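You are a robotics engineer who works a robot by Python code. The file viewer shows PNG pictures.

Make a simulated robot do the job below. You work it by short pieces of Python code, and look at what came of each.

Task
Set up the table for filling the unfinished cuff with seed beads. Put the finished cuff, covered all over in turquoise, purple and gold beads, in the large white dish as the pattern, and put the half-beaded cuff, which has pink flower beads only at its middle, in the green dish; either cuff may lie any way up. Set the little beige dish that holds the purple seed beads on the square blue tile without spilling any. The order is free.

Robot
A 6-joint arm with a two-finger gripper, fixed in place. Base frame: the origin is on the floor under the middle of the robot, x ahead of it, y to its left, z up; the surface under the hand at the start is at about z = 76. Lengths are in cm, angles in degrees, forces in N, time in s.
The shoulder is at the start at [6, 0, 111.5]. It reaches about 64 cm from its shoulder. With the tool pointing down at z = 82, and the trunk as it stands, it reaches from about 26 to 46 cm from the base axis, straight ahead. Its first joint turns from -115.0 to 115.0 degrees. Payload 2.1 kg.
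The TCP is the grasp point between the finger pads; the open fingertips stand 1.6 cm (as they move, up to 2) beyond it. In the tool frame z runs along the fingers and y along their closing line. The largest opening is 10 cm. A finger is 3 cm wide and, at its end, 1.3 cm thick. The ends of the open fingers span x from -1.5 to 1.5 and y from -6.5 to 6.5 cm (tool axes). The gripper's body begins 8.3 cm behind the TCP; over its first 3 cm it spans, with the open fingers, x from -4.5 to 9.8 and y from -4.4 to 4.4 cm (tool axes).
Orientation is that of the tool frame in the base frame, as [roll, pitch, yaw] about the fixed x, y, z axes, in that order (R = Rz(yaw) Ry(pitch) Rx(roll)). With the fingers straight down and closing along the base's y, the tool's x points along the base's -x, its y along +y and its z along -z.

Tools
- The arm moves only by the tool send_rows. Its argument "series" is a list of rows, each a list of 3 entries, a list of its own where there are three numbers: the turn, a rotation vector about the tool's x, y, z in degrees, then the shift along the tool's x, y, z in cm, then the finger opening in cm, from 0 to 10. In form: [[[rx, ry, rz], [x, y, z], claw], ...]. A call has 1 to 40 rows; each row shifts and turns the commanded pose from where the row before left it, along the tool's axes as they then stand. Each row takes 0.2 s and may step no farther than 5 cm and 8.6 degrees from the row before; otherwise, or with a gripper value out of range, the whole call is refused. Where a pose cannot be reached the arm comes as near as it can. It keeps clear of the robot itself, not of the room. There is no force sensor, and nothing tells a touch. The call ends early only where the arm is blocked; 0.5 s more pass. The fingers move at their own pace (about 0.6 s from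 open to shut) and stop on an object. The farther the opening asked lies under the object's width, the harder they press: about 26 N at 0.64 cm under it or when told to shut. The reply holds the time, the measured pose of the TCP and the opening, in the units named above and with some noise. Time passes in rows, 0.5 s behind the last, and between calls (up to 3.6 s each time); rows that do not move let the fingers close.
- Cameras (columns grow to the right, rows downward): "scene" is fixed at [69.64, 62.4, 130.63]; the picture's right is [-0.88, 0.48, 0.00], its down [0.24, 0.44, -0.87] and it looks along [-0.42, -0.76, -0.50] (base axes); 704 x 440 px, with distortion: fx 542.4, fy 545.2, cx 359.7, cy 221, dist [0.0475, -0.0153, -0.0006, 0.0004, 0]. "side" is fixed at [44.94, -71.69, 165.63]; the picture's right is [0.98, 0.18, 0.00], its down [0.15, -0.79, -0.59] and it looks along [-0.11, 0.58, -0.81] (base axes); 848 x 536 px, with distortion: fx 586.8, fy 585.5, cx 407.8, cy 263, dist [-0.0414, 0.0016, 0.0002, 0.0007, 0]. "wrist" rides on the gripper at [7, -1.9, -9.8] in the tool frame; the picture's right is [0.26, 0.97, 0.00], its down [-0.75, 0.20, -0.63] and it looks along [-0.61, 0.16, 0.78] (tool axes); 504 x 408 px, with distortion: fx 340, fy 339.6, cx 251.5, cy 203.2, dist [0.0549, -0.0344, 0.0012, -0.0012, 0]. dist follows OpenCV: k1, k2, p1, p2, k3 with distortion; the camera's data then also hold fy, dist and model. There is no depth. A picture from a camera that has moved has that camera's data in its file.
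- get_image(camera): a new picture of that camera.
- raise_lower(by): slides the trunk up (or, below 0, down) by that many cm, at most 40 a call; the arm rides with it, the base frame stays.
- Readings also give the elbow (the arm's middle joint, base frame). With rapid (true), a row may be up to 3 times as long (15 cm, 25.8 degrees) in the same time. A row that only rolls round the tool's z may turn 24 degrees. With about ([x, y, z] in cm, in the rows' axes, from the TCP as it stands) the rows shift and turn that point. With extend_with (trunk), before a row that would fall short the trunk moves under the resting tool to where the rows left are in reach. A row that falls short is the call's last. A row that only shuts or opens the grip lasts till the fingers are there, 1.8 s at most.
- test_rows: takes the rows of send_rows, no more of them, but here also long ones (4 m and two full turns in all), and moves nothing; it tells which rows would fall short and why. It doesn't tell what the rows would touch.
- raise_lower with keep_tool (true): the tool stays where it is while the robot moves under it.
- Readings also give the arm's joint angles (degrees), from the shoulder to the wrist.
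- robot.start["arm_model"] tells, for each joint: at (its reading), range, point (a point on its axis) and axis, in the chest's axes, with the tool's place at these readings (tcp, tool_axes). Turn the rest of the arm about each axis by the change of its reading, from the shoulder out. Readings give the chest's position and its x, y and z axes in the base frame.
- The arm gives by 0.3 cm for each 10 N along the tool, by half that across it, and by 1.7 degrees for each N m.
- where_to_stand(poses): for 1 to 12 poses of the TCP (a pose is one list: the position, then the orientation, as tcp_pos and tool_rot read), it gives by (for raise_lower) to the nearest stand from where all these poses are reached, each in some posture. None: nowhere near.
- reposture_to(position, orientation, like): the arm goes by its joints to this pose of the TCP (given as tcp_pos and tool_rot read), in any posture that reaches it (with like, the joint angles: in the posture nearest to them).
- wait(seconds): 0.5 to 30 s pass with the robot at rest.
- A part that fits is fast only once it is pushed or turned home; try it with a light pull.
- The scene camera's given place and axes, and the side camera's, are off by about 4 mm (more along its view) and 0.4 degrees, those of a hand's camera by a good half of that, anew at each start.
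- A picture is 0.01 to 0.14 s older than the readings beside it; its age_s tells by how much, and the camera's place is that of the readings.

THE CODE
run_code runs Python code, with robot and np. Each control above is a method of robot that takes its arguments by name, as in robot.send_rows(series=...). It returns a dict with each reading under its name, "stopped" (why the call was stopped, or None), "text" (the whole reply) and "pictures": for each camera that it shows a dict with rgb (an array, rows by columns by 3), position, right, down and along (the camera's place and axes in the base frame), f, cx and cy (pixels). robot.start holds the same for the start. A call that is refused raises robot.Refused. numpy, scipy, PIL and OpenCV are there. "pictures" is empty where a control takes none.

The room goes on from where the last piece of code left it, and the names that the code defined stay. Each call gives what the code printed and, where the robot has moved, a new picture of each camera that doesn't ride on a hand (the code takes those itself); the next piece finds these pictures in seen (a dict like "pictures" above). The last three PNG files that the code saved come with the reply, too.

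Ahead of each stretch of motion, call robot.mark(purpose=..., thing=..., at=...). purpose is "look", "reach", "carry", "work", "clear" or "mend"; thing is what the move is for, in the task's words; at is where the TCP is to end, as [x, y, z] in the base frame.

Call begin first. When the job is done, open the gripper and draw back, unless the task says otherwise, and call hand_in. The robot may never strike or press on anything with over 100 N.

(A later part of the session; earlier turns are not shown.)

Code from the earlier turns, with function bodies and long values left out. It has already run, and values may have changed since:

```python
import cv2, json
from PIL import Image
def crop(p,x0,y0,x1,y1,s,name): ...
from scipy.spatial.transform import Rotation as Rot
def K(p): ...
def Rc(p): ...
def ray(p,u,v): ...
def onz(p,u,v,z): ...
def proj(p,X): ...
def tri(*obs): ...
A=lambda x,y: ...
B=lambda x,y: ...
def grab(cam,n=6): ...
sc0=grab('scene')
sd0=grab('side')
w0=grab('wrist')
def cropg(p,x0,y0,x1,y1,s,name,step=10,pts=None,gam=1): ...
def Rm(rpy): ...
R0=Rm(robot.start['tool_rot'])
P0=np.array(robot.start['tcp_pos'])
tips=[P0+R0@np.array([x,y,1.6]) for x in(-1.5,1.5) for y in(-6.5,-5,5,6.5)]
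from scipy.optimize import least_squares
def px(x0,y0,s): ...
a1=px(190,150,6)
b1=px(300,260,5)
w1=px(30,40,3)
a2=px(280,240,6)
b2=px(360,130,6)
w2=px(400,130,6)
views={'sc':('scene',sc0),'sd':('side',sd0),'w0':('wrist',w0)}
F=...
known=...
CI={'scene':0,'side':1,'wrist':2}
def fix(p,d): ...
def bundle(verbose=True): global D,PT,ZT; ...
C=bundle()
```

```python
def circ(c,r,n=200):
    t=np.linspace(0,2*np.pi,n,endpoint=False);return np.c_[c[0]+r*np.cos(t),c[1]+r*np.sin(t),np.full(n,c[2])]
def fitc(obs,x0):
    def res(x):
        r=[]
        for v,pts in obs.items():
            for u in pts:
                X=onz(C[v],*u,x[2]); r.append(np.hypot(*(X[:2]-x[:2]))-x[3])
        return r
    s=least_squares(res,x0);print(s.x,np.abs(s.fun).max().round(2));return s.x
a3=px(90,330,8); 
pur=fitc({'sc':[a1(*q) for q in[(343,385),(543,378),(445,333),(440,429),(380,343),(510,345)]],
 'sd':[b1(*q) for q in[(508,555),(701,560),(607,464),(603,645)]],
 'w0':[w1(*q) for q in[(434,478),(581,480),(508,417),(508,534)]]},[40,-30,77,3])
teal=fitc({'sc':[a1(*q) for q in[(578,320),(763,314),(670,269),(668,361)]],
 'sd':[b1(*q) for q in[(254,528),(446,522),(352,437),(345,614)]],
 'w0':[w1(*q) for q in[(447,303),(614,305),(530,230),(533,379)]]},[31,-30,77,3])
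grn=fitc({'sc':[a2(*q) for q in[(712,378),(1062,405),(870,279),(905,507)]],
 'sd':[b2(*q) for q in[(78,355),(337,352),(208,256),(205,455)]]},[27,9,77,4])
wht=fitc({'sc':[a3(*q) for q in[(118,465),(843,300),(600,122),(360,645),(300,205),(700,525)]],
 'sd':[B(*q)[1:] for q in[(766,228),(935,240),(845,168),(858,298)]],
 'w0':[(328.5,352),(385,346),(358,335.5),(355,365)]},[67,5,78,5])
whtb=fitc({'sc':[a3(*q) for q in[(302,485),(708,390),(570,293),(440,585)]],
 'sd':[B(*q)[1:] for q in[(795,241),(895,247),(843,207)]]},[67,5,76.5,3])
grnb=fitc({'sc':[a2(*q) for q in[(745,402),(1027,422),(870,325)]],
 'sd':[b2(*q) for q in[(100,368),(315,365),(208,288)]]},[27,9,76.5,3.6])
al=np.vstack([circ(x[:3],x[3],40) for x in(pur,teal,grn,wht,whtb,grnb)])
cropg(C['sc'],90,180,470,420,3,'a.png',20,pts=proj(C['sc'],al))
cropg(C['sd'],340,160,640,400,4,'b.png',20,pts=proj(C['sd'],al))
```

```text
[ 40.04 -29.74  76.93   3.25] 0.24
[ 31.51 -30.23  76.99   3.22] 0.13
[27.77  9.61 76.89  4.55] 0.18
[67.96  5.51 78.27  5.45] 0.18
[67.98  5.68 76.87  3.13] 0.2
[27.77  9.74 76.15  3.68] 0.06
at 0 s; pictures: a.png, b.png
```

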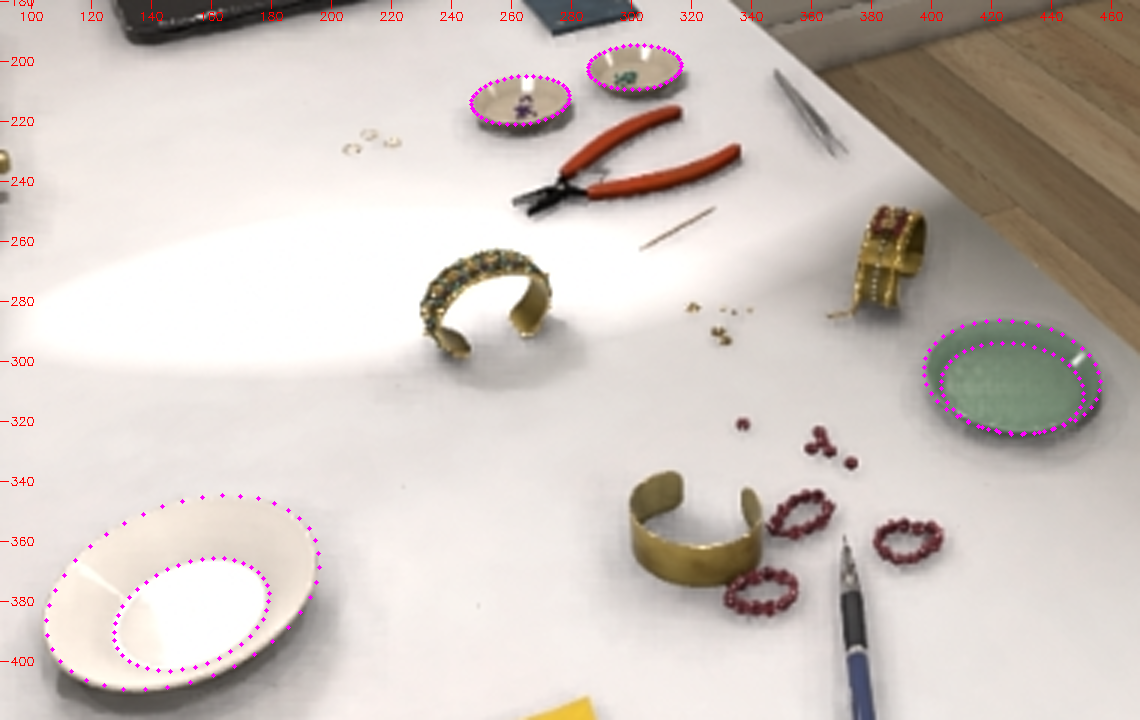

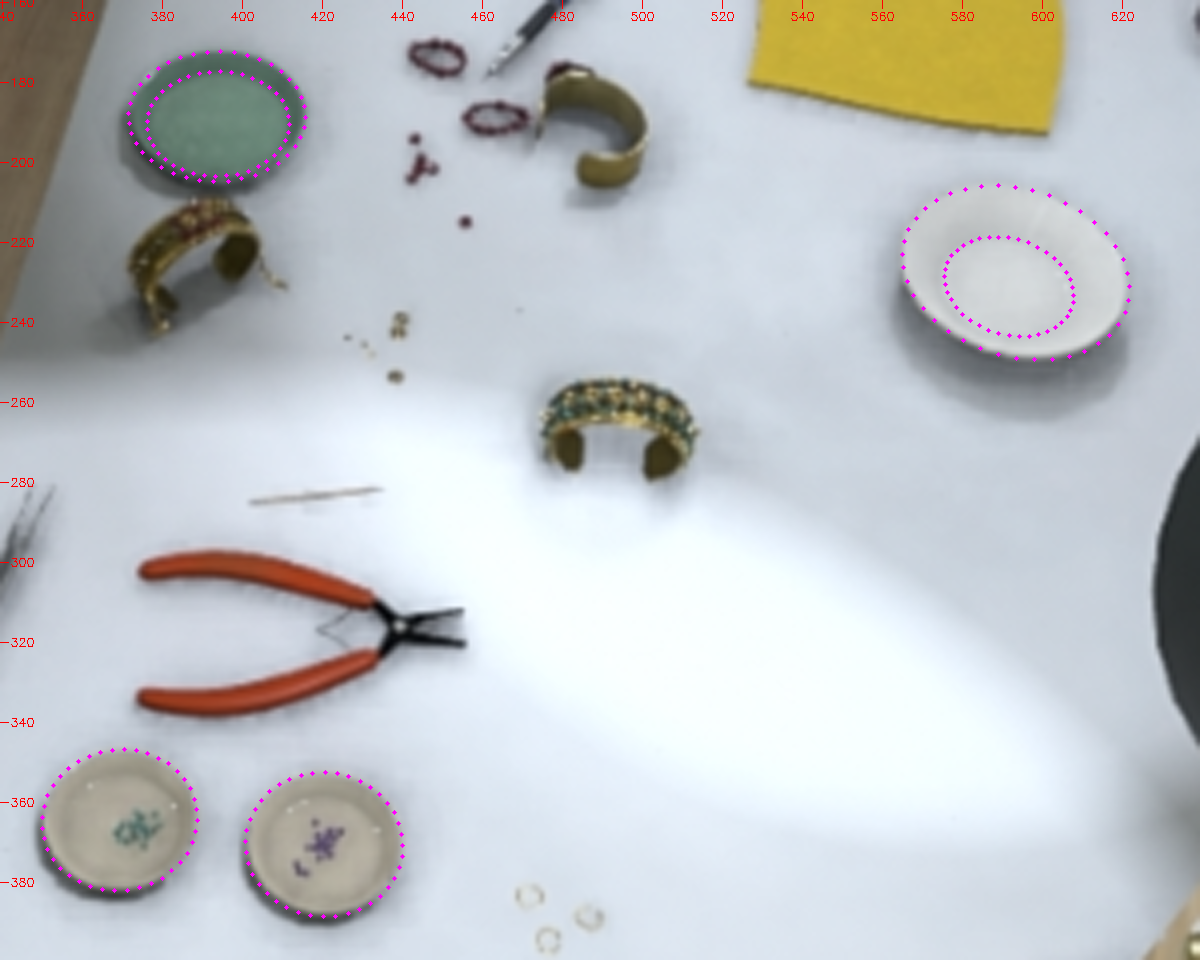

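```python
from scipy.optimize import minimize
def band(x,n=40):
    cx,cy,ph,a,b,w,gap,lean=x[:8]
    t=np.radians(np.linspace(-180+gap,180-gap,n))
    u=a*np.sin(t);h=b*np.cos(t);h=h-h.min()
    e=np.array([np.cos(np.radians(ph)),np.sin(np.radians(ph)),0]);nn=np.array([-e[1],e[0],0])
    up=np.array([0,0,1.])*np.cos(np.radians(lean))+nn*np.sin(np.radians(lean))
    ww=np.full(n,w/2);ww[[0,-1]]*=.5;ww[[1,-2]]*=.85
    m=np.array([cx,cy,ZT])+u[:,None]*e+h[:,None]*up
    return m+ww[:,None]*nn,m-ww[:,None]*nn
def render(p,x,box,s=4):
    x0,y0,x1,y1=box;im=np.zeros(((y1-y0)*s,(x1-x0)*s),np.uint8)
    for dr in(0,-.25):
        xx=np.array(x,float);xx[3]+=dr;xx[4]+=dr
        L,Rr=band(xx);L[:,2]-=dr*.8;Rr[:,2]-=dr*.8
        l=(proj(p,L)-[x0,y0]+.5)*s-.5;r=(proj(p,Rr)-[x0,y0]+.5)*s-.5
        for i in range(len(l)-1):
            cv2.fillConvexPoly(im,np.round(np.array([l[i],l[i+1],r[i+1],r[i]])*16).astype(np.int32),255,cv2.LINE_8,4)
    return cv2.GaussianBlur(cv2.resize(im,(x1-x0,y1-y0),interpolation=cv2.INTER_AREA).astype(float)/255,(0,0),.7)
def cmask(p,box):
    x0,y0,x1,y1=box;im=p['rgb'][y0:y1,x0:x1].astype(float)
    sat=(im[...,:2].max(-1)-im[...,2])/(im.max(-1)+10)
    return np.clip(np.maximum((sat-.12)/.2,(95-im[...,2])/40*0),0,1),im
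def mask2(p,box,thr):
    x0,y0,x1,y1=box;im=p['rgb'][y0:y1,x0:x1].astype(float)
    m=np.maximum(cmask(p,box)[0],np.clip((thr-im[...,2])/50+.5,0,1));return m
def fitcuff(obs,x0):
    f=lambda x:np.concatenate([(render(C[v],x,b)-m).ravel() for v,b,m in obs]+[[x[7]*.2]])
    x=np.array(x0,float);st=np.array([.08,.08,2,.08,.08,.08,3,2])
    for it in range(25):
        r=f(x);J=np.array([(f(x+np.eye(8)[i]*st[i])-f(x-np.eye(8)[i]*st[i]))/2 for i in range(8)]).T
        x=x-st*np.linalg.solve(J.T@J+.05*np.eye(8),J.T@r)
    print(x,(f(x)**2).sum());return x
bf={'sc':(222,256,282,305),'sd':(468,247,522,288),'w0':(308,254,352,308)}
fin=fitcuff([(v,b,mask2(C[v],b,t)) for (v,b),t in zip(bf.items(),(100,110,70))],[49.6,-7.6,5,3.2,2.7,2,35,0])
bh={'sc':(368,243,402,286),'sd':(366,208,408,246)}
half=fitcuff([(v,b,mask2(C[v],b,t)) for (v,b),t in zip(bh.items(),(35,40))],[29,-1.2,50,3.2,2.7,2,35,0])
al=np.vstack(band(fin)+band(half))
print('tops',band(fin)[0][:,2].max(),band(half)[0][:,2].max())
cropg(C['sc'],220,240,420,310,6,'a.png',pts=proj(C['sc'],al))
cropg(C['sd'],360,195,530,295,7,'b.png',pts=proj(C['sd'],al))
print('table edge',[onz(C['sd'],*q,ZT) for q in[(250,535),(325,290),(411,18)]],[onz(C['sc'],*q,ZT) for q in[(277,131),(640,440)]])
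print('pliers',[onz(C['sd'],*b1(*q),76.5) for q in[(372,375),(470,397),(570,373),(675,322),(782,305)]])
cropg(C['sd'],130,40,350,260,4,'w.png',20)
```

```text
[50.   -7.54  3.29  3.23  2.54  2.06 27.11 -1.72] 132.94508325707432
[28.65 -0.8  40.86  3.04  2.59  2.17 29.7  -1.72] 56.85727875444907
tops 80.633261847896 80.6794014486444
table edge [array([ 20.39, -59.11,  75.84]), array([ 20.1 , -16.6 ,  75.84]), array([19.79, 73.9 , 75.84])] [array([ 19.95, -73.13,  75.84]), array([19.33, 41.03, 75.84])]
pliers [array([ 30.99, -24.36,  76.5 ]), array([ 34.48, -24.58,  76.5 ]), array([ 37.69, -23.03,  76.5 ]), array([ 40.94, -20.37,  76.5 ]), array([ 44.52, -19.01,  76.5 ])]
at 0 s; pictures: a.png, b.png, w.png
```

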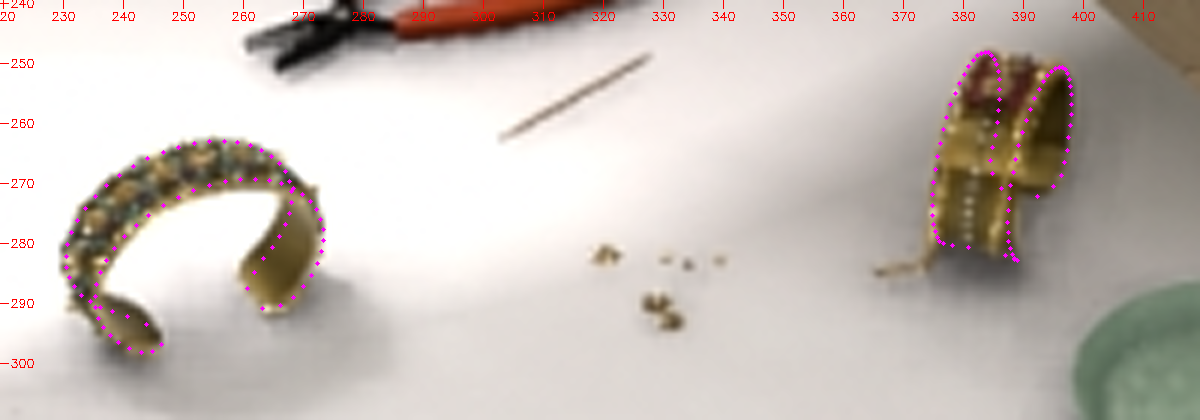

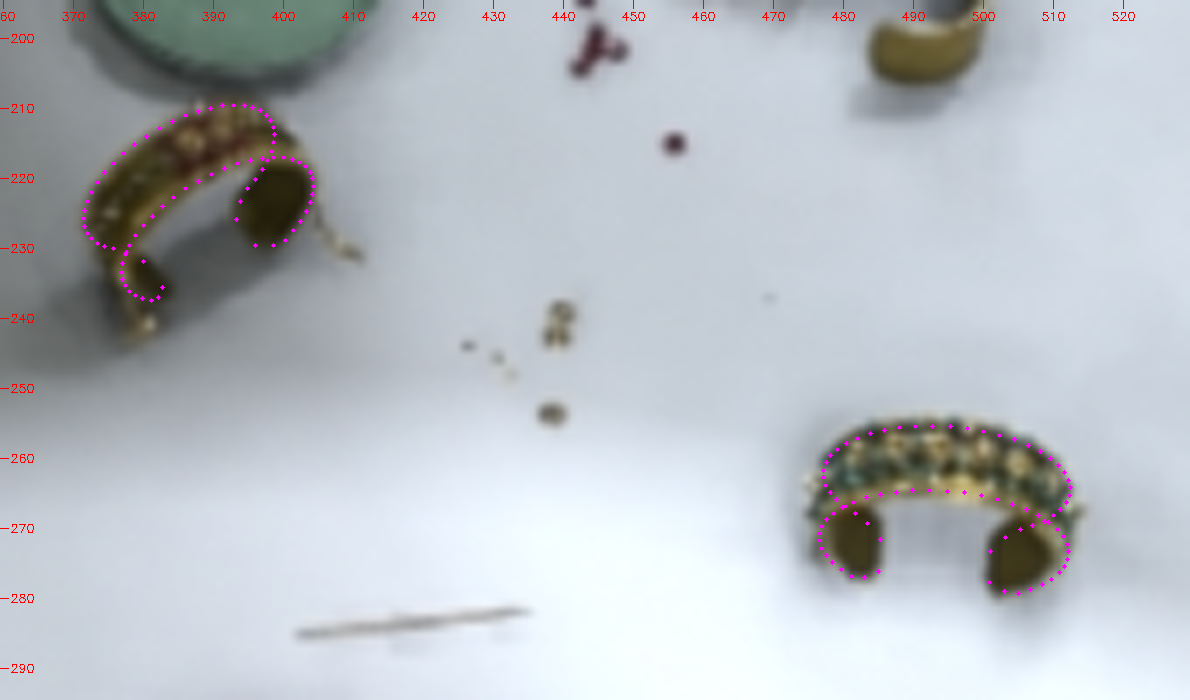

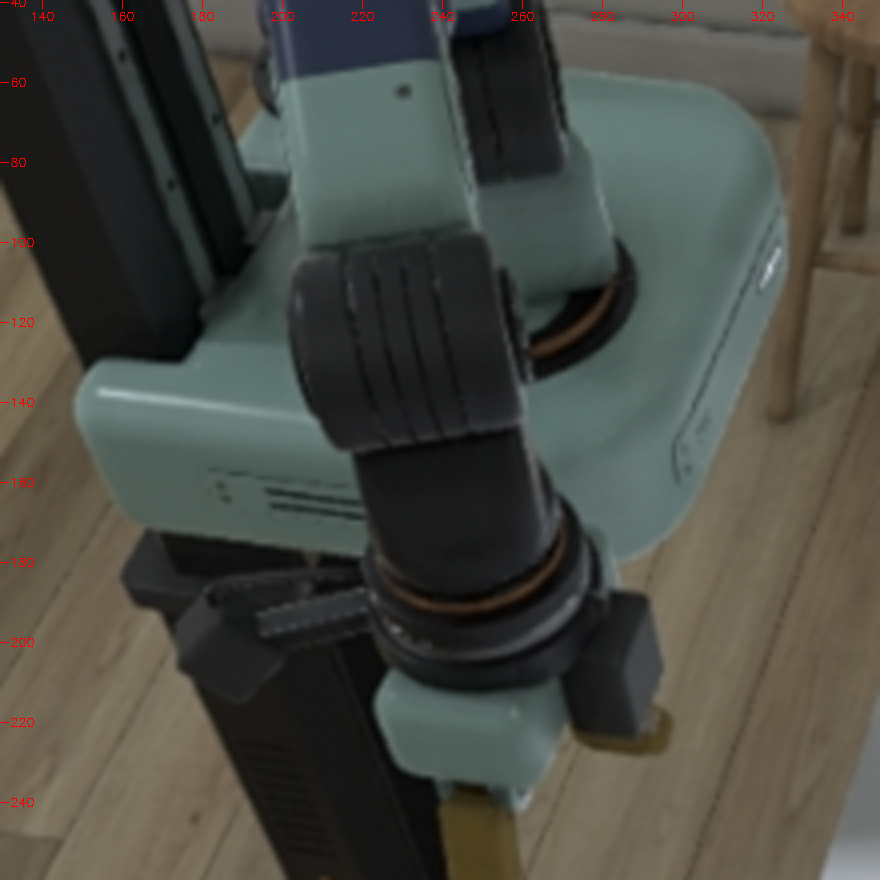

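```python
print('chest light',tri((C['sc'],505,167),(C['sd'],321.5,107)))
print('tails',onz(C['sd'],411,231.5,ZT+.1),onz(C['sc'],365,285,ZT+.1),onz(C['sd'],378.5,243.5,ZT+.1))
# lamps: rays of the side camera at several heights
for nm,q in [('near lamp centre',(710,305)),('near lamp left',(629,305)),('far lamp left',(558,33)),('far lamp bottom',(680,83))]:
    print(nm,[onz(C['sd'],*q,z) for z in(110,120,130)])
print('scene shade',[ (ray(C['sc'],*q)[0]+t*ray(C['sc'],*q)[1]).round(0) for q in[(250,10),(335,2),(170,0)] for t in(30,50,90)])
Image.fromarray(cv2.resize((255*(w0['rgb']/255.)**.6).astype(np.uint8),None,fx=2.4,fy=2.4,interpolation=cv2.INTER_CUBIC)).save('w.png')
cropg(C['sc'],325,25,395,100,12,'a.png',gam=.6)
cropg(C['w0'],350,150,480,310,6,'b.png',gam=.5)
```

```text
chest light (array([14.85,  8.68, 96.88]), [0.16301222358189854, 0.16301222358188203])
tails [33.14 -0.25 75.94] [33.16 -0.36 75.94] [27.49 -4.34 75.94]
near lamp centre [array([ 72.73, -31.61, 110.  ]), array([ 67.78, -38.82, 120.  ]), array([ 62.83, -46.02, 130.  ])]
near lamp left [array([ 63.61, -33.28, 110.  ]), array([ 60.3 , -40.19, 120.  ]), array([ 56.99, -47.09, 130.  ])]
far lamp left [array([ 54.16,  18.88, 110.  ]), array([ 52.54,   2.62, 120.  ]), array([ 50.93, -13.65, 130.  ])]
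far lamp bottom [array([ 73.08,   9.18, 110.  ]), array([ 68.07,  -5.35, 120.  ]), array([ 63.06, -19.87, 130.  ])]
scene shade [array([ 60.,  34., 126.]), array([ 54.,  16., 123.]), array([ 41., -22., 116.]), array([ 56.,  36., 126.]), array([ 47.,  18., 123.]), array([ 30., -17., 117.]), array([ 64.,  33., 127.]), array([ 60.,  14., 124.]), array([ 52., -25., 118.])]
at 0 s; pictures: w.png, a.png, b.png
```

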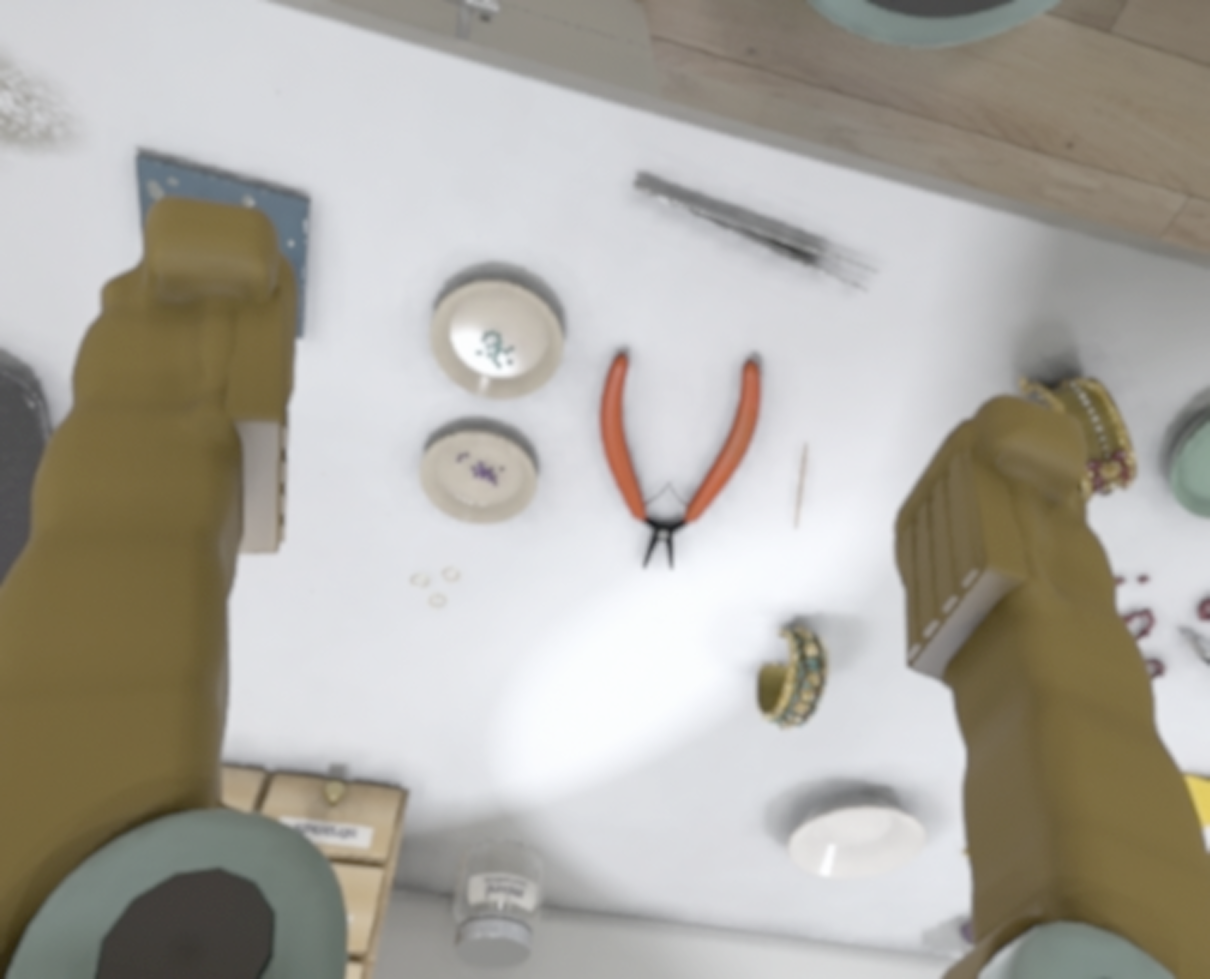

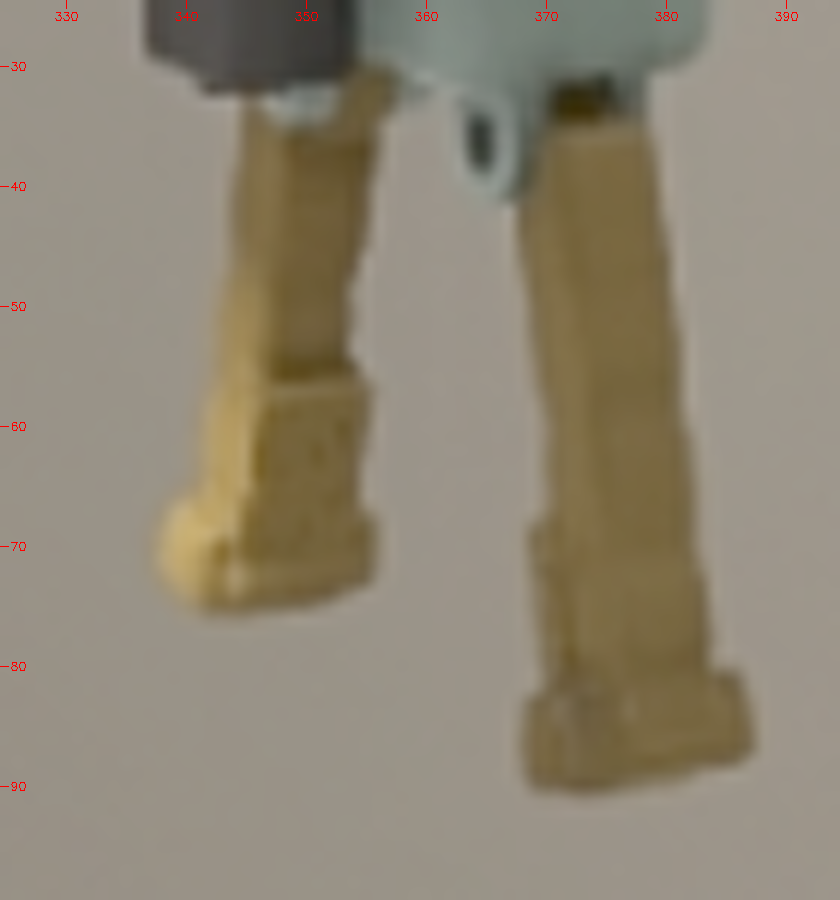

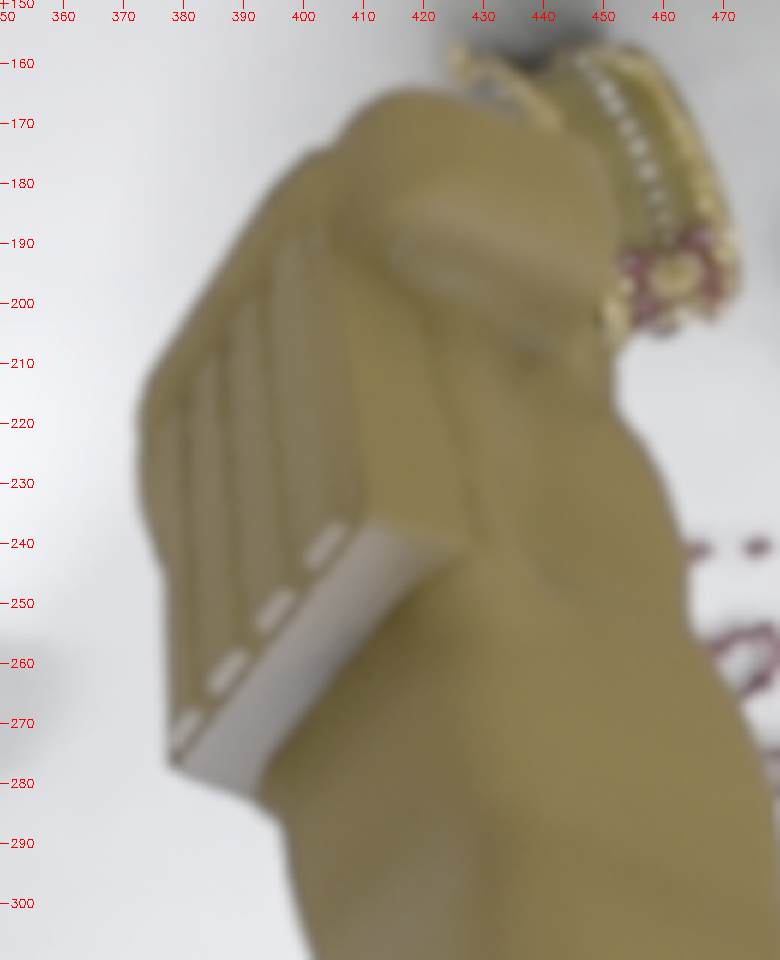

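```python
def sympair(p,Rt,Pt,ua,ub):
    def res(x):
        return np.r_[proj(p,Pt+Rt@[x[0],x[1],x[2]])[0]-ua,proj(p,Pt+Rt@[-x[0],x[1],x[2]])[0]-ub]
    s=least_squares(res,[1,0,0]);return s.x,s.fun
for p in(w0,C['w0']):
    print('R pad top',*sympair(p,R0,P0,(411,236),(378,277)))
    print('R pad bot',*sympair(p,R0,P0,(404,174.5),(372.5,217)))
    print('L pad top',*sympair(p,R0,P0,(116,175.5),(115.5,229.5)))
AM=robot.start['arm_model']
JI=[0,1,3,4,5,6]
def fk(q,chest):
    R=np.eye(3);t=np.zeros(3);W=None
    for k,j in enumerate(JI):
        a=np.array(AM['axis'][j]);a=a/np.linalg.norm(a);p=np.array(AM['point'][j])
        Rj=Rot.from_rotvec(a*np.radians(q[k]-AM['at'][j])).as_matrix()
        t=t+R@(p-Rj@p);R=R@Rj
        if j==5: W=R@p+t+chest
    return R@np.array(AM['tcp'])+t+chest,R@np.array(AM['tool_axes']).T,W
def ik(P,R,q0,chest):
    def res(q):
        p,r,_=fk(q,chest);return np.r_[p-P,Rot.from_matrix(r@R.T).as_rotvec()*30,(q-q0)*1e-4]
    s=least_squares(res,q0);return s.x,np.abs(s.fun[:6]).max()
def ori(az,tilt,cam_out=False):
    # fingers lean by tilt from straight down toward azimuth az; the closing line stays level
    a=np.radians(az);t=np.radians(tilt);r=np.array([np.cos(a),np.sin(a),0])
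    z=np.sin(t)*r-np.cos(t)*np.array([0,0,1.]);x=-np.cos(t)*r-np.sin(t)*np.array([0,0,1.])
    if cam_out:x=-x
    return np.c_[x,np.cross(z,x),z]
def rpy(R): return Rot.from_matrix(R).as_euler('xyz',degrees=True)
q0=np.array(AM['at'])[JI]
for zs in(99,96,93):
    ch=np.array([0.05,0.14,zs]);print('shoulder',zs)
    for nm,P,R,qq in[('dish',[39.9,-29.7,78.2],ori(-32,20),[40,60,50,0,50,0]),('tile',[30.6,-42.6,78.7],ori(-60,20),[60,70,40,0,50,0]),
        ('half',[28.65,-.8,80],ori(41,0,True),[0,12,127,0,41,135]),('green',[27.5,9.7,80.4],ori(41,0,True),[-20,12,127,0,41,160]),
        ('fin',[48.2,-7.6,79.6],ori(3.3,62,True),[10,40,120,-20,-40,170]),('white',[66.2,5.6,80.6],ori(-5,62,True),[-5,70,50,0,-10,160]),('white',[66.2,5.6,80.6],ori(15,62,True),[-5,70,50,-60,-10,-160])]:
        q,e=ik(np.array(P),R,np.array(qq,float),ch);print(nm,q,round(e,2),np.linalg.norm(fk(q,ch)[2]-ch-[6,0,0]).round(1))
```

```text
R pad top [ 1.04  4.88 -2.28] [-0.3  -0.23  0.33  0.26]
R pad bot [1.2  5.89 1.31] [-1.14 -0.75  1.26  0.83]
L pad top [ 1.03 -3.96 -2.29] [ 0.34  0.01 -0.39 -0.01]
R pad top [ 1.    4.53 -2.07] [-0.33 -0.26  0.37  0.29]
R pad bot [1.16 5.51 1.4 ] [-1.17 -0.77  1.3   0.85]
L pad top [ 0.99 -4.02 -2.09] [ 0.32  0.01 -0.36 -0.01]
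shoulder 99
dish [ 43.26  56.25  70.85   6.96  33.46 -16.41] 0.0 37.7
tile [60.15 71.89 36.65  0.07 51.47 -0.18] 0.0 41.8
half [  2.36  20.61 131.36  -0.    28.03 136.65] 0.0 22.8
green [-24.04  21.21 128.4   -0.    30.38 163.05] 0.0 23.7
fin [ 21.25  53.25 120.65 -26.09 -56.49 183.03] 0.0 26.1
white [ -9.95  87.49  28.18 103.27 -13.53  83.52] 0.0 42.2
white [  -0.61   87.09   29.02 -101.62  -12.94  -84.94] 0.0 42.2
shoulder 96
dish [ 43.26  52.    70.2    6.19  38.31 -15.46] 0.0 37.8
tile [60.15 68.82 34.48  0.06 56.7  -0.17] 0.0 41.9
half [  2.36  14.13 129.48  -0.    36.4  136.65] 0.0 23.4
green [-24.04  15.09 126.4    0.    38.52 163.05] 0.0 24.3
fin [ 21.25  45.49 123.66 -27.63 -52.25 185.67] 0.0 25.2
white [ -9.95  79.15  37.11 100.81 -13.4   86.04] 0.0 41.7
white [ -0.61  78.92  37.61 -99.82 -12.86 -86.79] 0.0 41.7
shoulder 93
dish [ 43.26  48.51  68.11   5.53  43.88 -14.59] 0.0 38.2
tile [60.15 68.35 27.01  0.06 64.65 -0.16] 0.0 42.2
half [  2.36   8.64 126.39   0.    44.97 136.64] 0.0 24.3
green [-24.04   9.93 123.21   0.    46.86 163.04] 0.0 25.3
fin [ 21.25  37.88 125.5  -29.99 -47.19 189.32] 0.0 24.6
white [ -9.95  73.33  40.67 109.79 -14.    76.81] 0.0 41.5
white [  -0.61   73.13   41.1  -109.37  -13.44  -76.98] 0.0 41.4
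at 0 s; pictures: none, as the robot has not moved
```

```python
from scipy.spatial.transform import Slerp
from scipy.interpolate import PchipInterpolator, CubicSpline
poses=[([39.9,-29.7,78.2],ori(-35,20)),([30.6,-42.6,78.7],ori(-60,20)),([28.65,-.8,80],ori(41,0,True)),([27.5,9.7,80.4],ori(41,0,True)),([48.2,-7.6,79.6],ori(3.3,66,True)),([66.2,5.6,80.6],ori(18,66,True))]
print(robot.where_to_stand(poses=[list(map(float,np.r_[P,rpy(R)])) for P,R in poses])['text'])
def torows(P,R,path):
    rows=[]
    for p,r,g in path:
        rows.append([[round(float(v),4) for v in Rot.from_matrix(R.T@r).as_rotvec(degrees=True)],[round(float(v),4) for v in R.T@(p-P)],round(float(g),2)])
        P,R=p,r
    return rows
def dense(wps,n=400):
    # smooth curve through (P,R,gap) waypoints
    Ps=np.array([w[0] for w in wps],float);Rs=Rot.from_matrix(np.array([w[1] for w in wps]))
    d=np.sqrt(np.linalg.norm(np.diff(Ps,axis=0),axis=1)+1e-3);s=np.r_[0,np.cumsum(d)]
    t=np.linspace(0,s[-1],n)
    P=PchipInterpolator(s,Ps)(t);R=Slerp(s,Rs)(t).as_matrix();g=np.interp(t,s,[w[2] for w in wps])
    return P,R,g
def timed(P,R,g,v=3.0,w=7.5,ramp=2.5):
    dl=np.linalg.norm(np.diff(P,axis=0),axis=1)/v
    da=np.degrees(Rot.from_matrix(np.einsum('nji,njk->nik',R[:-1],R[1:])).magnitude())/w
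    u=np.r_[0,np.cumsum(np.maximum(dl,da)+1e-9)];L=u[-1]
    N=int(np.ceil(L+ramp));tt=np.linspace(0,N,2000);rp=min(ramp,N/2)
    vel=np.minimum(1,np.minimum(tt,N-tt)/rp);c=np.cumsum(vel);c=c/c[-1]*L
    uu=np.interp(np.arange(1,N+1),tt,c);uu[-1]=L
    sl=Slerp(u,Rot.from_matrix(R))
    return [(np.array([np.interp(x,u,P[:,k]) for k in range(3)]),sl(min(x,L)).as_matrix(),np.interp(x,u,g)) for x in uu]
def plan(wps,**k): return timed(*dense(wps),**k)
def track(path,q,chest):
    out=[]
    for p,r,g in path:
        q,e=ik(p,r,q,chest);out.append(np.r_[p,g,q,e,np.linalg.norm(fk(q,chest)[2]-chest-[6,0,0])])
    return np.array(out)
print(robot.test_rows(series=[[[0,0,20],[-10,0,0],10],[[0,0,0],[0,0,5],10]]))
```

```text
by: None
{'stopped': None, 'text': 'every row is in reach', 'every row is in reach': '', 'pictures': {}}
at 0 s; pictures: scene, side
```

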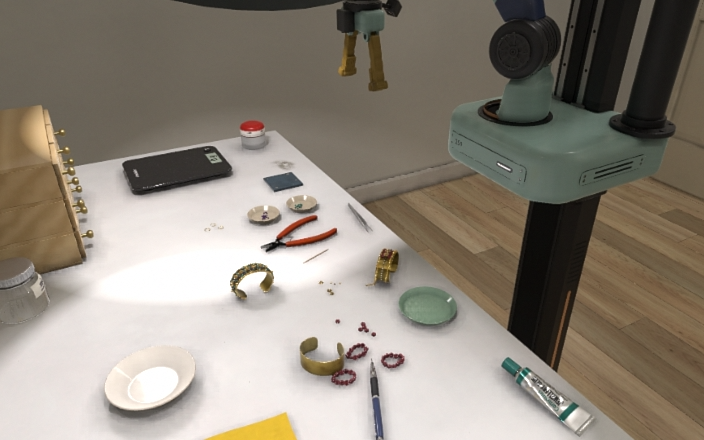

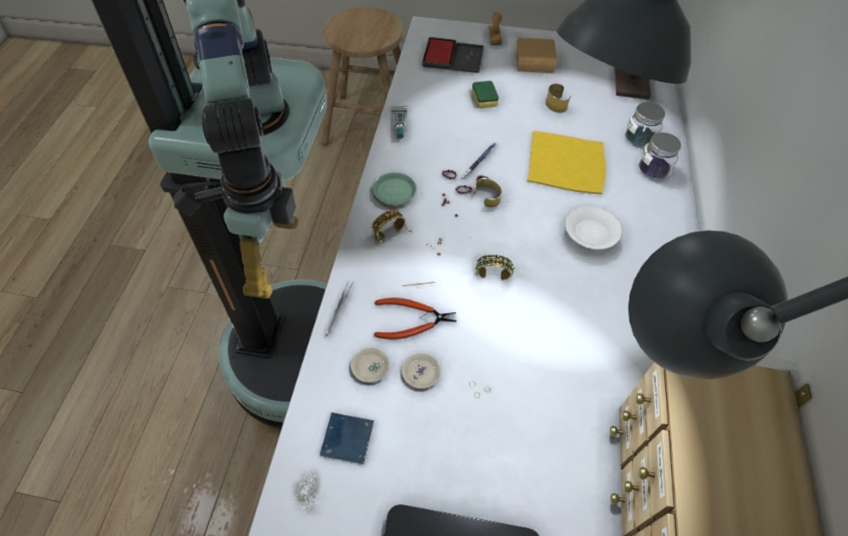

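```python
def wts(*ps): return robot.where_to_stand(poses=[list(map(float,np.r_[P,rpy(R)])) for P,R in ps])['text']
for ps in poses: print(ps[0],wts(ps))
def dishtcp(c,R,zc): return np.array([c[0],c[1],zc])-R@[0.4,0,1.42]
for th in(18,20,22,24,26,28,30):
    R=ori(-60,th);print('tile',th,dishtcp([30.65,-42.7],R,77.35),wts((dishtcp([30.65,-42.7],R,77.35),R)),wts((dishtcp([30.65,-42.7],R,79.35),R)))
for th in(62,66,70,74,78):
    print('white',th,[wts(([66.2,5.6,80.6],ori(az,th,True))) for az in(-5,5,12,18)],'fin',wts(([48.2,-7.6,79.6],ori(3.3,th,True))))
```

```text
[39.9, -29.7, 78.2] by: -10.0
[30.6, -42.6, 78.7] by: None
[28.65, -0.8, 80] by: 0.0
[27.5, 9.7, 80.4] by: 0.0
[48.2, -7.6, 79.6] by: 0.0
[66.2, 5.6, 80.6] by: None
tile 18 [ 30.62 -42.65  78.82] by: None by: None
tile 20 [ 30.6  -42.6   78.82] by: None by: None
tile 22 [ 30.57 -42.56  78.82] by: None by: None
tile 24 [ 30.54 -42.52  78.81] by: -10.0 by: -10.0
tile 26 [ 30.52 -42.47  78.8 ] by: -10.0 by: -10.0
tile 28 [ 30.49 -42.43  78.79] by: -10.0 by: -10.0
tile 30 [ 30.47 -42.39  78.78] by: -10.0 by: -10.0
white 62 ['by: None', 'by: None', 'by: None', 'by: None'] fin by: 0.0
white 66 ['by: None', 'by: None', 'by: None', 'by: None'] fin by: 0.0
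white 70 ['by: None', 'by: None', 'by: -20.0', 'by: None'] fin by: 0.0
white 74 ['by: -20.0', 'by: -30.0', 'by: -20.0', 'by: None'] fin by: -10.0
white 78 ['by: -20.0', 'by: None', 'by: -20.0', 'by: -20.0'] fin by: -10.0
at 0 s; pictures: scene, side
```

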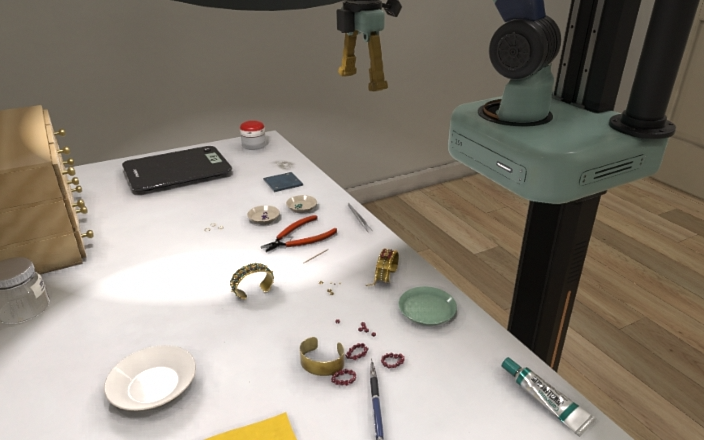

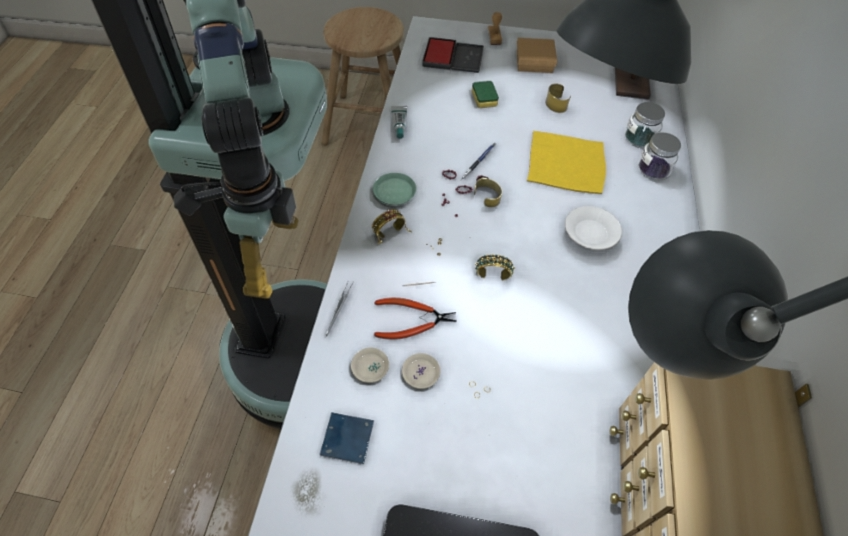

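```python
ch0=np.array([0.05,0.14,111.49])
for dz in(11,14):
  for th in(17,18,19,20,21,22,23,24):
    R=ori(-60,th);P=dishtcp([30.65,-42.7],R,77.35)+[0,0,dz]
    t=robot.test_rows(series=torows(P0,R0,[(P,R,8)]))['text']
    print(dz,th,np.linalg.norm(P-22*R[:,2]-ch0-[6,0,0]).round(2),t)
```

```text
11 17 42.94 would fall short: row 1 (row 1: the arm is stretched; short by 0.8 cm and 2.0 degrees; no clear posture reaches the last pose from here; it does with the tool turned by [-13.0, -7.0, 0.0] degrees about the base axes; with extend_with the robot looks for a place from which the rows are in reach)
11 18 42.55 every row is in reach
11 19 42.16 every row is in reach
11 20 41.78 every row is in reach
11 21 41.4 every row is in reach
11 22 41.02 every row is in reach
11 23 40.64 every row is in reach
11 24 40.27 every row is in reach
14 17 43.0 would fall short: row 1 (row 1: the arm is stretched; short by 0.8 cm and 2.0 degrees; no clear posture reaches the last pose from here; it does with the tool turned by [-4.0, -14.0, 3.0] degrees about the base axes; with extend_with the robot looks for a place from which the rows are in reach)
14 18 42.6 every row is in reach
14 19 42.21 every row is in reach
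14 20 41.81 every row is in reach
14 21 41.42 every row is in reach
14 22 41.03 every row is in reach
14 23 40.65 every row is in reach
14 24 40.27 every row is in reach
at 0 s; pictures: scene, side
```

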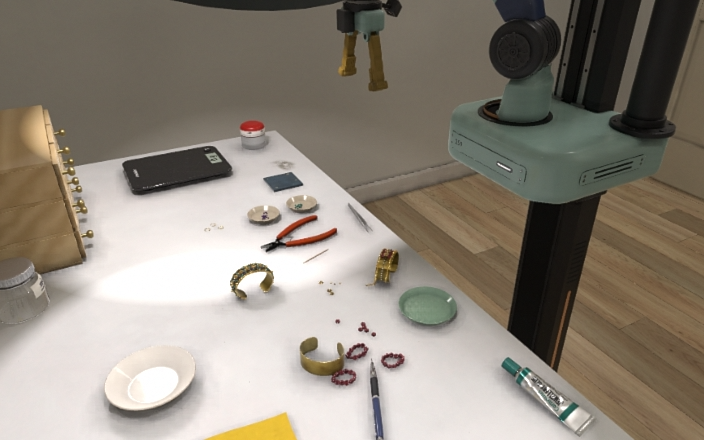

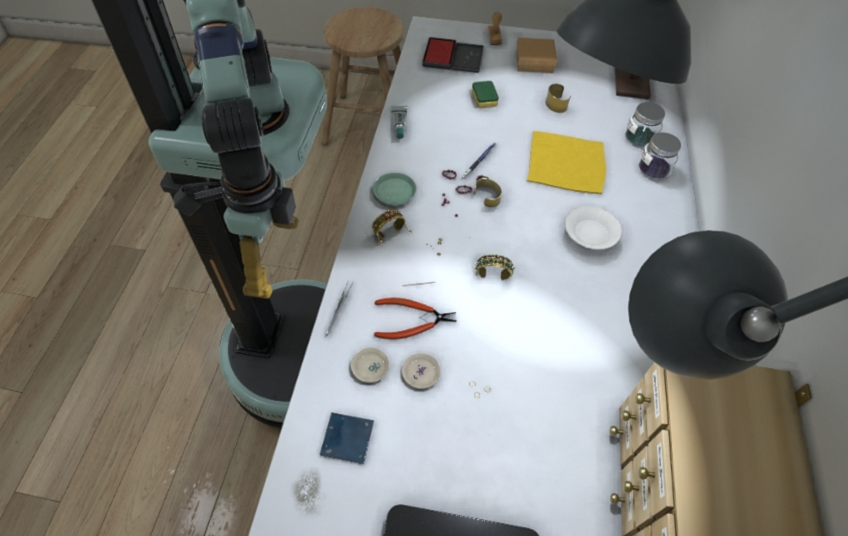

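```python
TH=21
Rd=ori(-35,TH); Pd=dishtcp(pur[:2],Rd,ZT+1.05)
robot.mark(purpose='reach',thing='little beige dish with the purple seed beads',at=[round(float(v),1) for v in Pd])
r=robot.raise_lower(by=-14);print(r['text'])
w1p=grab('wrist');sc1=grab('scene',3);sd1=grab('side',3)
Pc=P0+[0,0,-14];Rcur=R0.copy()
def state(r):
    global Q,CH,LAST
    Q=np.array(r['joint angles'])[JI];CH=np.array(r['chest position']);LAST=r
state(r)
Ppre=Pd-5*Rd[:,2]
path=plan([(Pc,Rcur,10),(Ppre,Rd,8.3)],v=3.2)
print(track(path,Q,CH));print(robot.test_rows(series=torows(Pc,Rcur,path))['text'])
Image.fromarray(cv2.resize(w1p['rgb'],None,fx=2.5,fy=2.5,interpolation=cv2.INTER_CUBIC)).save('w.png')
```

```text
clock: 2.3
tcp_pos: [18.5, -28.25, 88.41]
tool_rot: [180.0, 0.1, 180.0]
finger_gap: 9.98
joint angles: [66.1, 23.3, 0.0, 92.4, 0.0, 64.2, -66.1]
elbow: [10.57, -10.35, 116.16]
trunk travel left (down, up): [-61.0, 38.0]
chest position: [0.09, 0.01, 97.56]
chest axes: [[1.0, 0.0, 0.0], [0.0, 1.0, 0.0001], [0.0, -0.0001, 1.0]]
[[ 19.05 -28.18  88.19   9.95  65.73  23.42  92.83   0.65  63.27 -64.94
    0.    33.33]
 [ 20.9  -28.23  87.69   9.79  63.64  24.59  92.48   2.18  61.02 -60.39
    0.    33.41]
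 [ 23.83 -28.3   86.92   9.54  60.3   26.6   91.78   4.29  57.14 -53.15
    0.    33.57]
 [ 26.91 -28.37  86.1    9.28  56.73  28.99  90.72   6.02  52.74 -45.37
    0.    33.8 ]
 [ 29.99 -28.44  85.28   9.02  53.09  31.73  89.18   7.1   48.2  -37.26
    0.    34.15]
 [ 33.07 -28.51  84.46   8.76  49.41  34.9   86.97   7.31  43.71 -28.6
    0.    34.63]
 [ 36.   -28.58  83.68   8.51  45.9   38.38  84.02   6.46  39.73 -19.6
    0.    35.24]
 [ 37.85 -28.62  83.19   8.35  43.69  40.86  81.63   5.27  37.49 -13.4
    0.    35.73]
 [ 38.46 -28.64  83.03   8.3   42.96  41.73  80.73   4.75  36.82 -11.24
    0.    35.91]]
every row is in reach
at 2 s; pictures: scene, side, w.png
```

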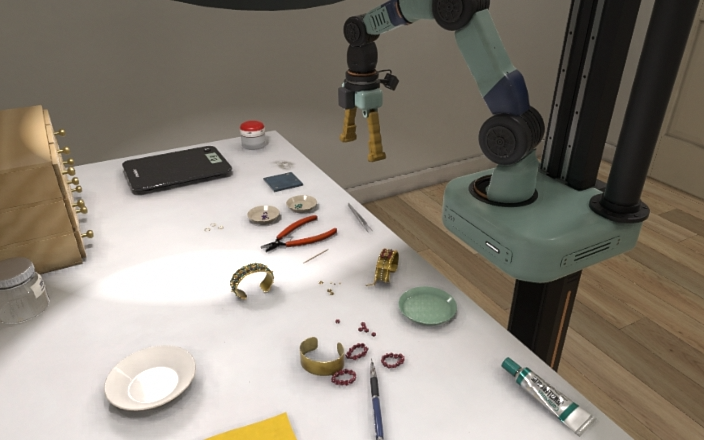

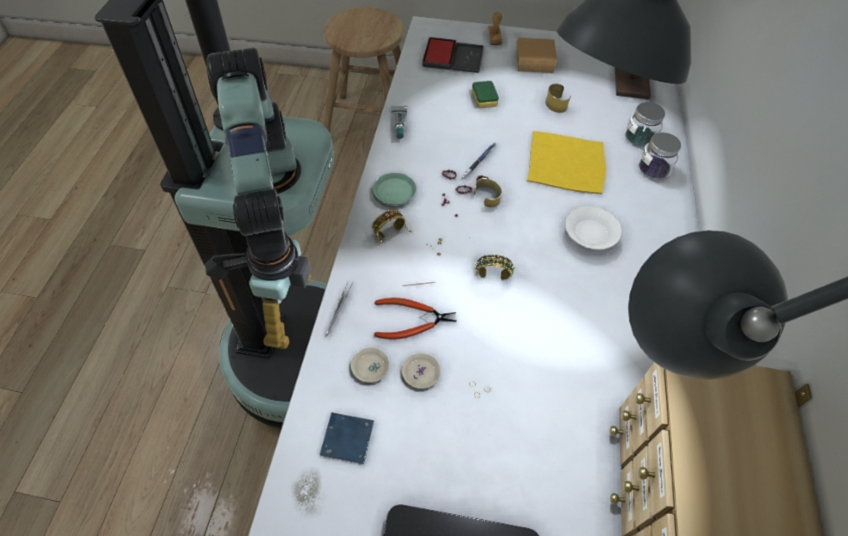

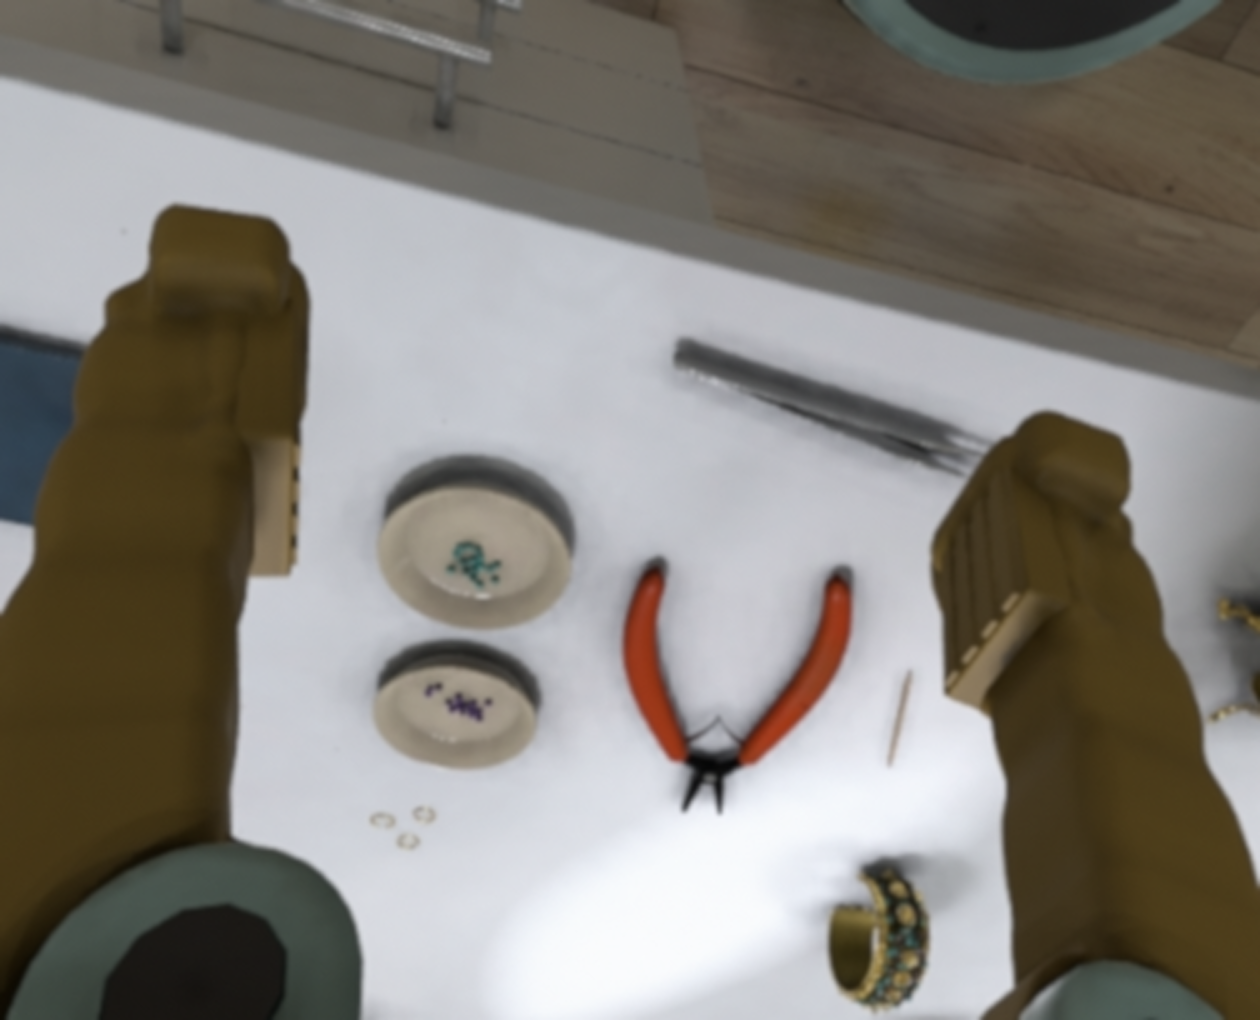

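```python
Pc=np.array([18.47,-28.21,88.37]);Rcur=Rm([180,.05,180])
def go(path,test=True):
    global Pc,Rcur
    rows=torows(Pc,Rcur,path)
    if test:
        t=robot.test_rows(series=rows)['text']
        if 'every row is in reach' not in t: print('TEST',t);return None
    r=robot.send_rows(series=rows);state(r)
    Pc,Rcur=path[-1][0].copy(),path[-1][1].copy()
    print(r['text']);print('stopped',r['stopped'],'pos err',np.array(r['tcp_pos'])-Pc,'rot err',Rot.from_matrix(Rm(r['tool_rot'])@Rcur.T).as_rotvec(degrees=True))
    return r
r=go(plan([(Pc,Rcur,10),(Ppre,Rd,8.3)],v=3.2))
w2p=grab('wrist');sc2=grab('scene',3);sd2=grab('side',3)
wf=fix(w2p,D[2])
cropg(wf,0,0,504,408,2.5,'w.png',20,pts=proj(wf,np.vstack([circ(pur[:3],pur[3],40)]+[PT[k] for k in('ring1','ring2','ring3','pivot')])))
```

```text
clock: 4.9
tcp_pos: [38.41, -28.57, 82.83]
tool_rot: [-179.8, 20.9, 145.1]
finger_gap: 8.31
joint angles: [42.7, 42.0, 0.0, 80.5, 4.4, 36.9, -10.9]
elbow: [18.47, -11.48, 111.86]
joints allow a turn about the tool's z of: [180.0, -160.0]
trunk travel left (down, up): [-61.0, 38.0]
chest position: [0.09, 0.02, 97.56]
chest axes: [[1.0, 0.0, 0.0], [0.0, 1.0, 0.0], [0.0, 0.0, 1.0]]
stopped None pos err [-0.05  0.07 -0.2 ] rot err [-0.1   0.19  0.03]
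at 5 s; pictures: scene, side, w.png
```

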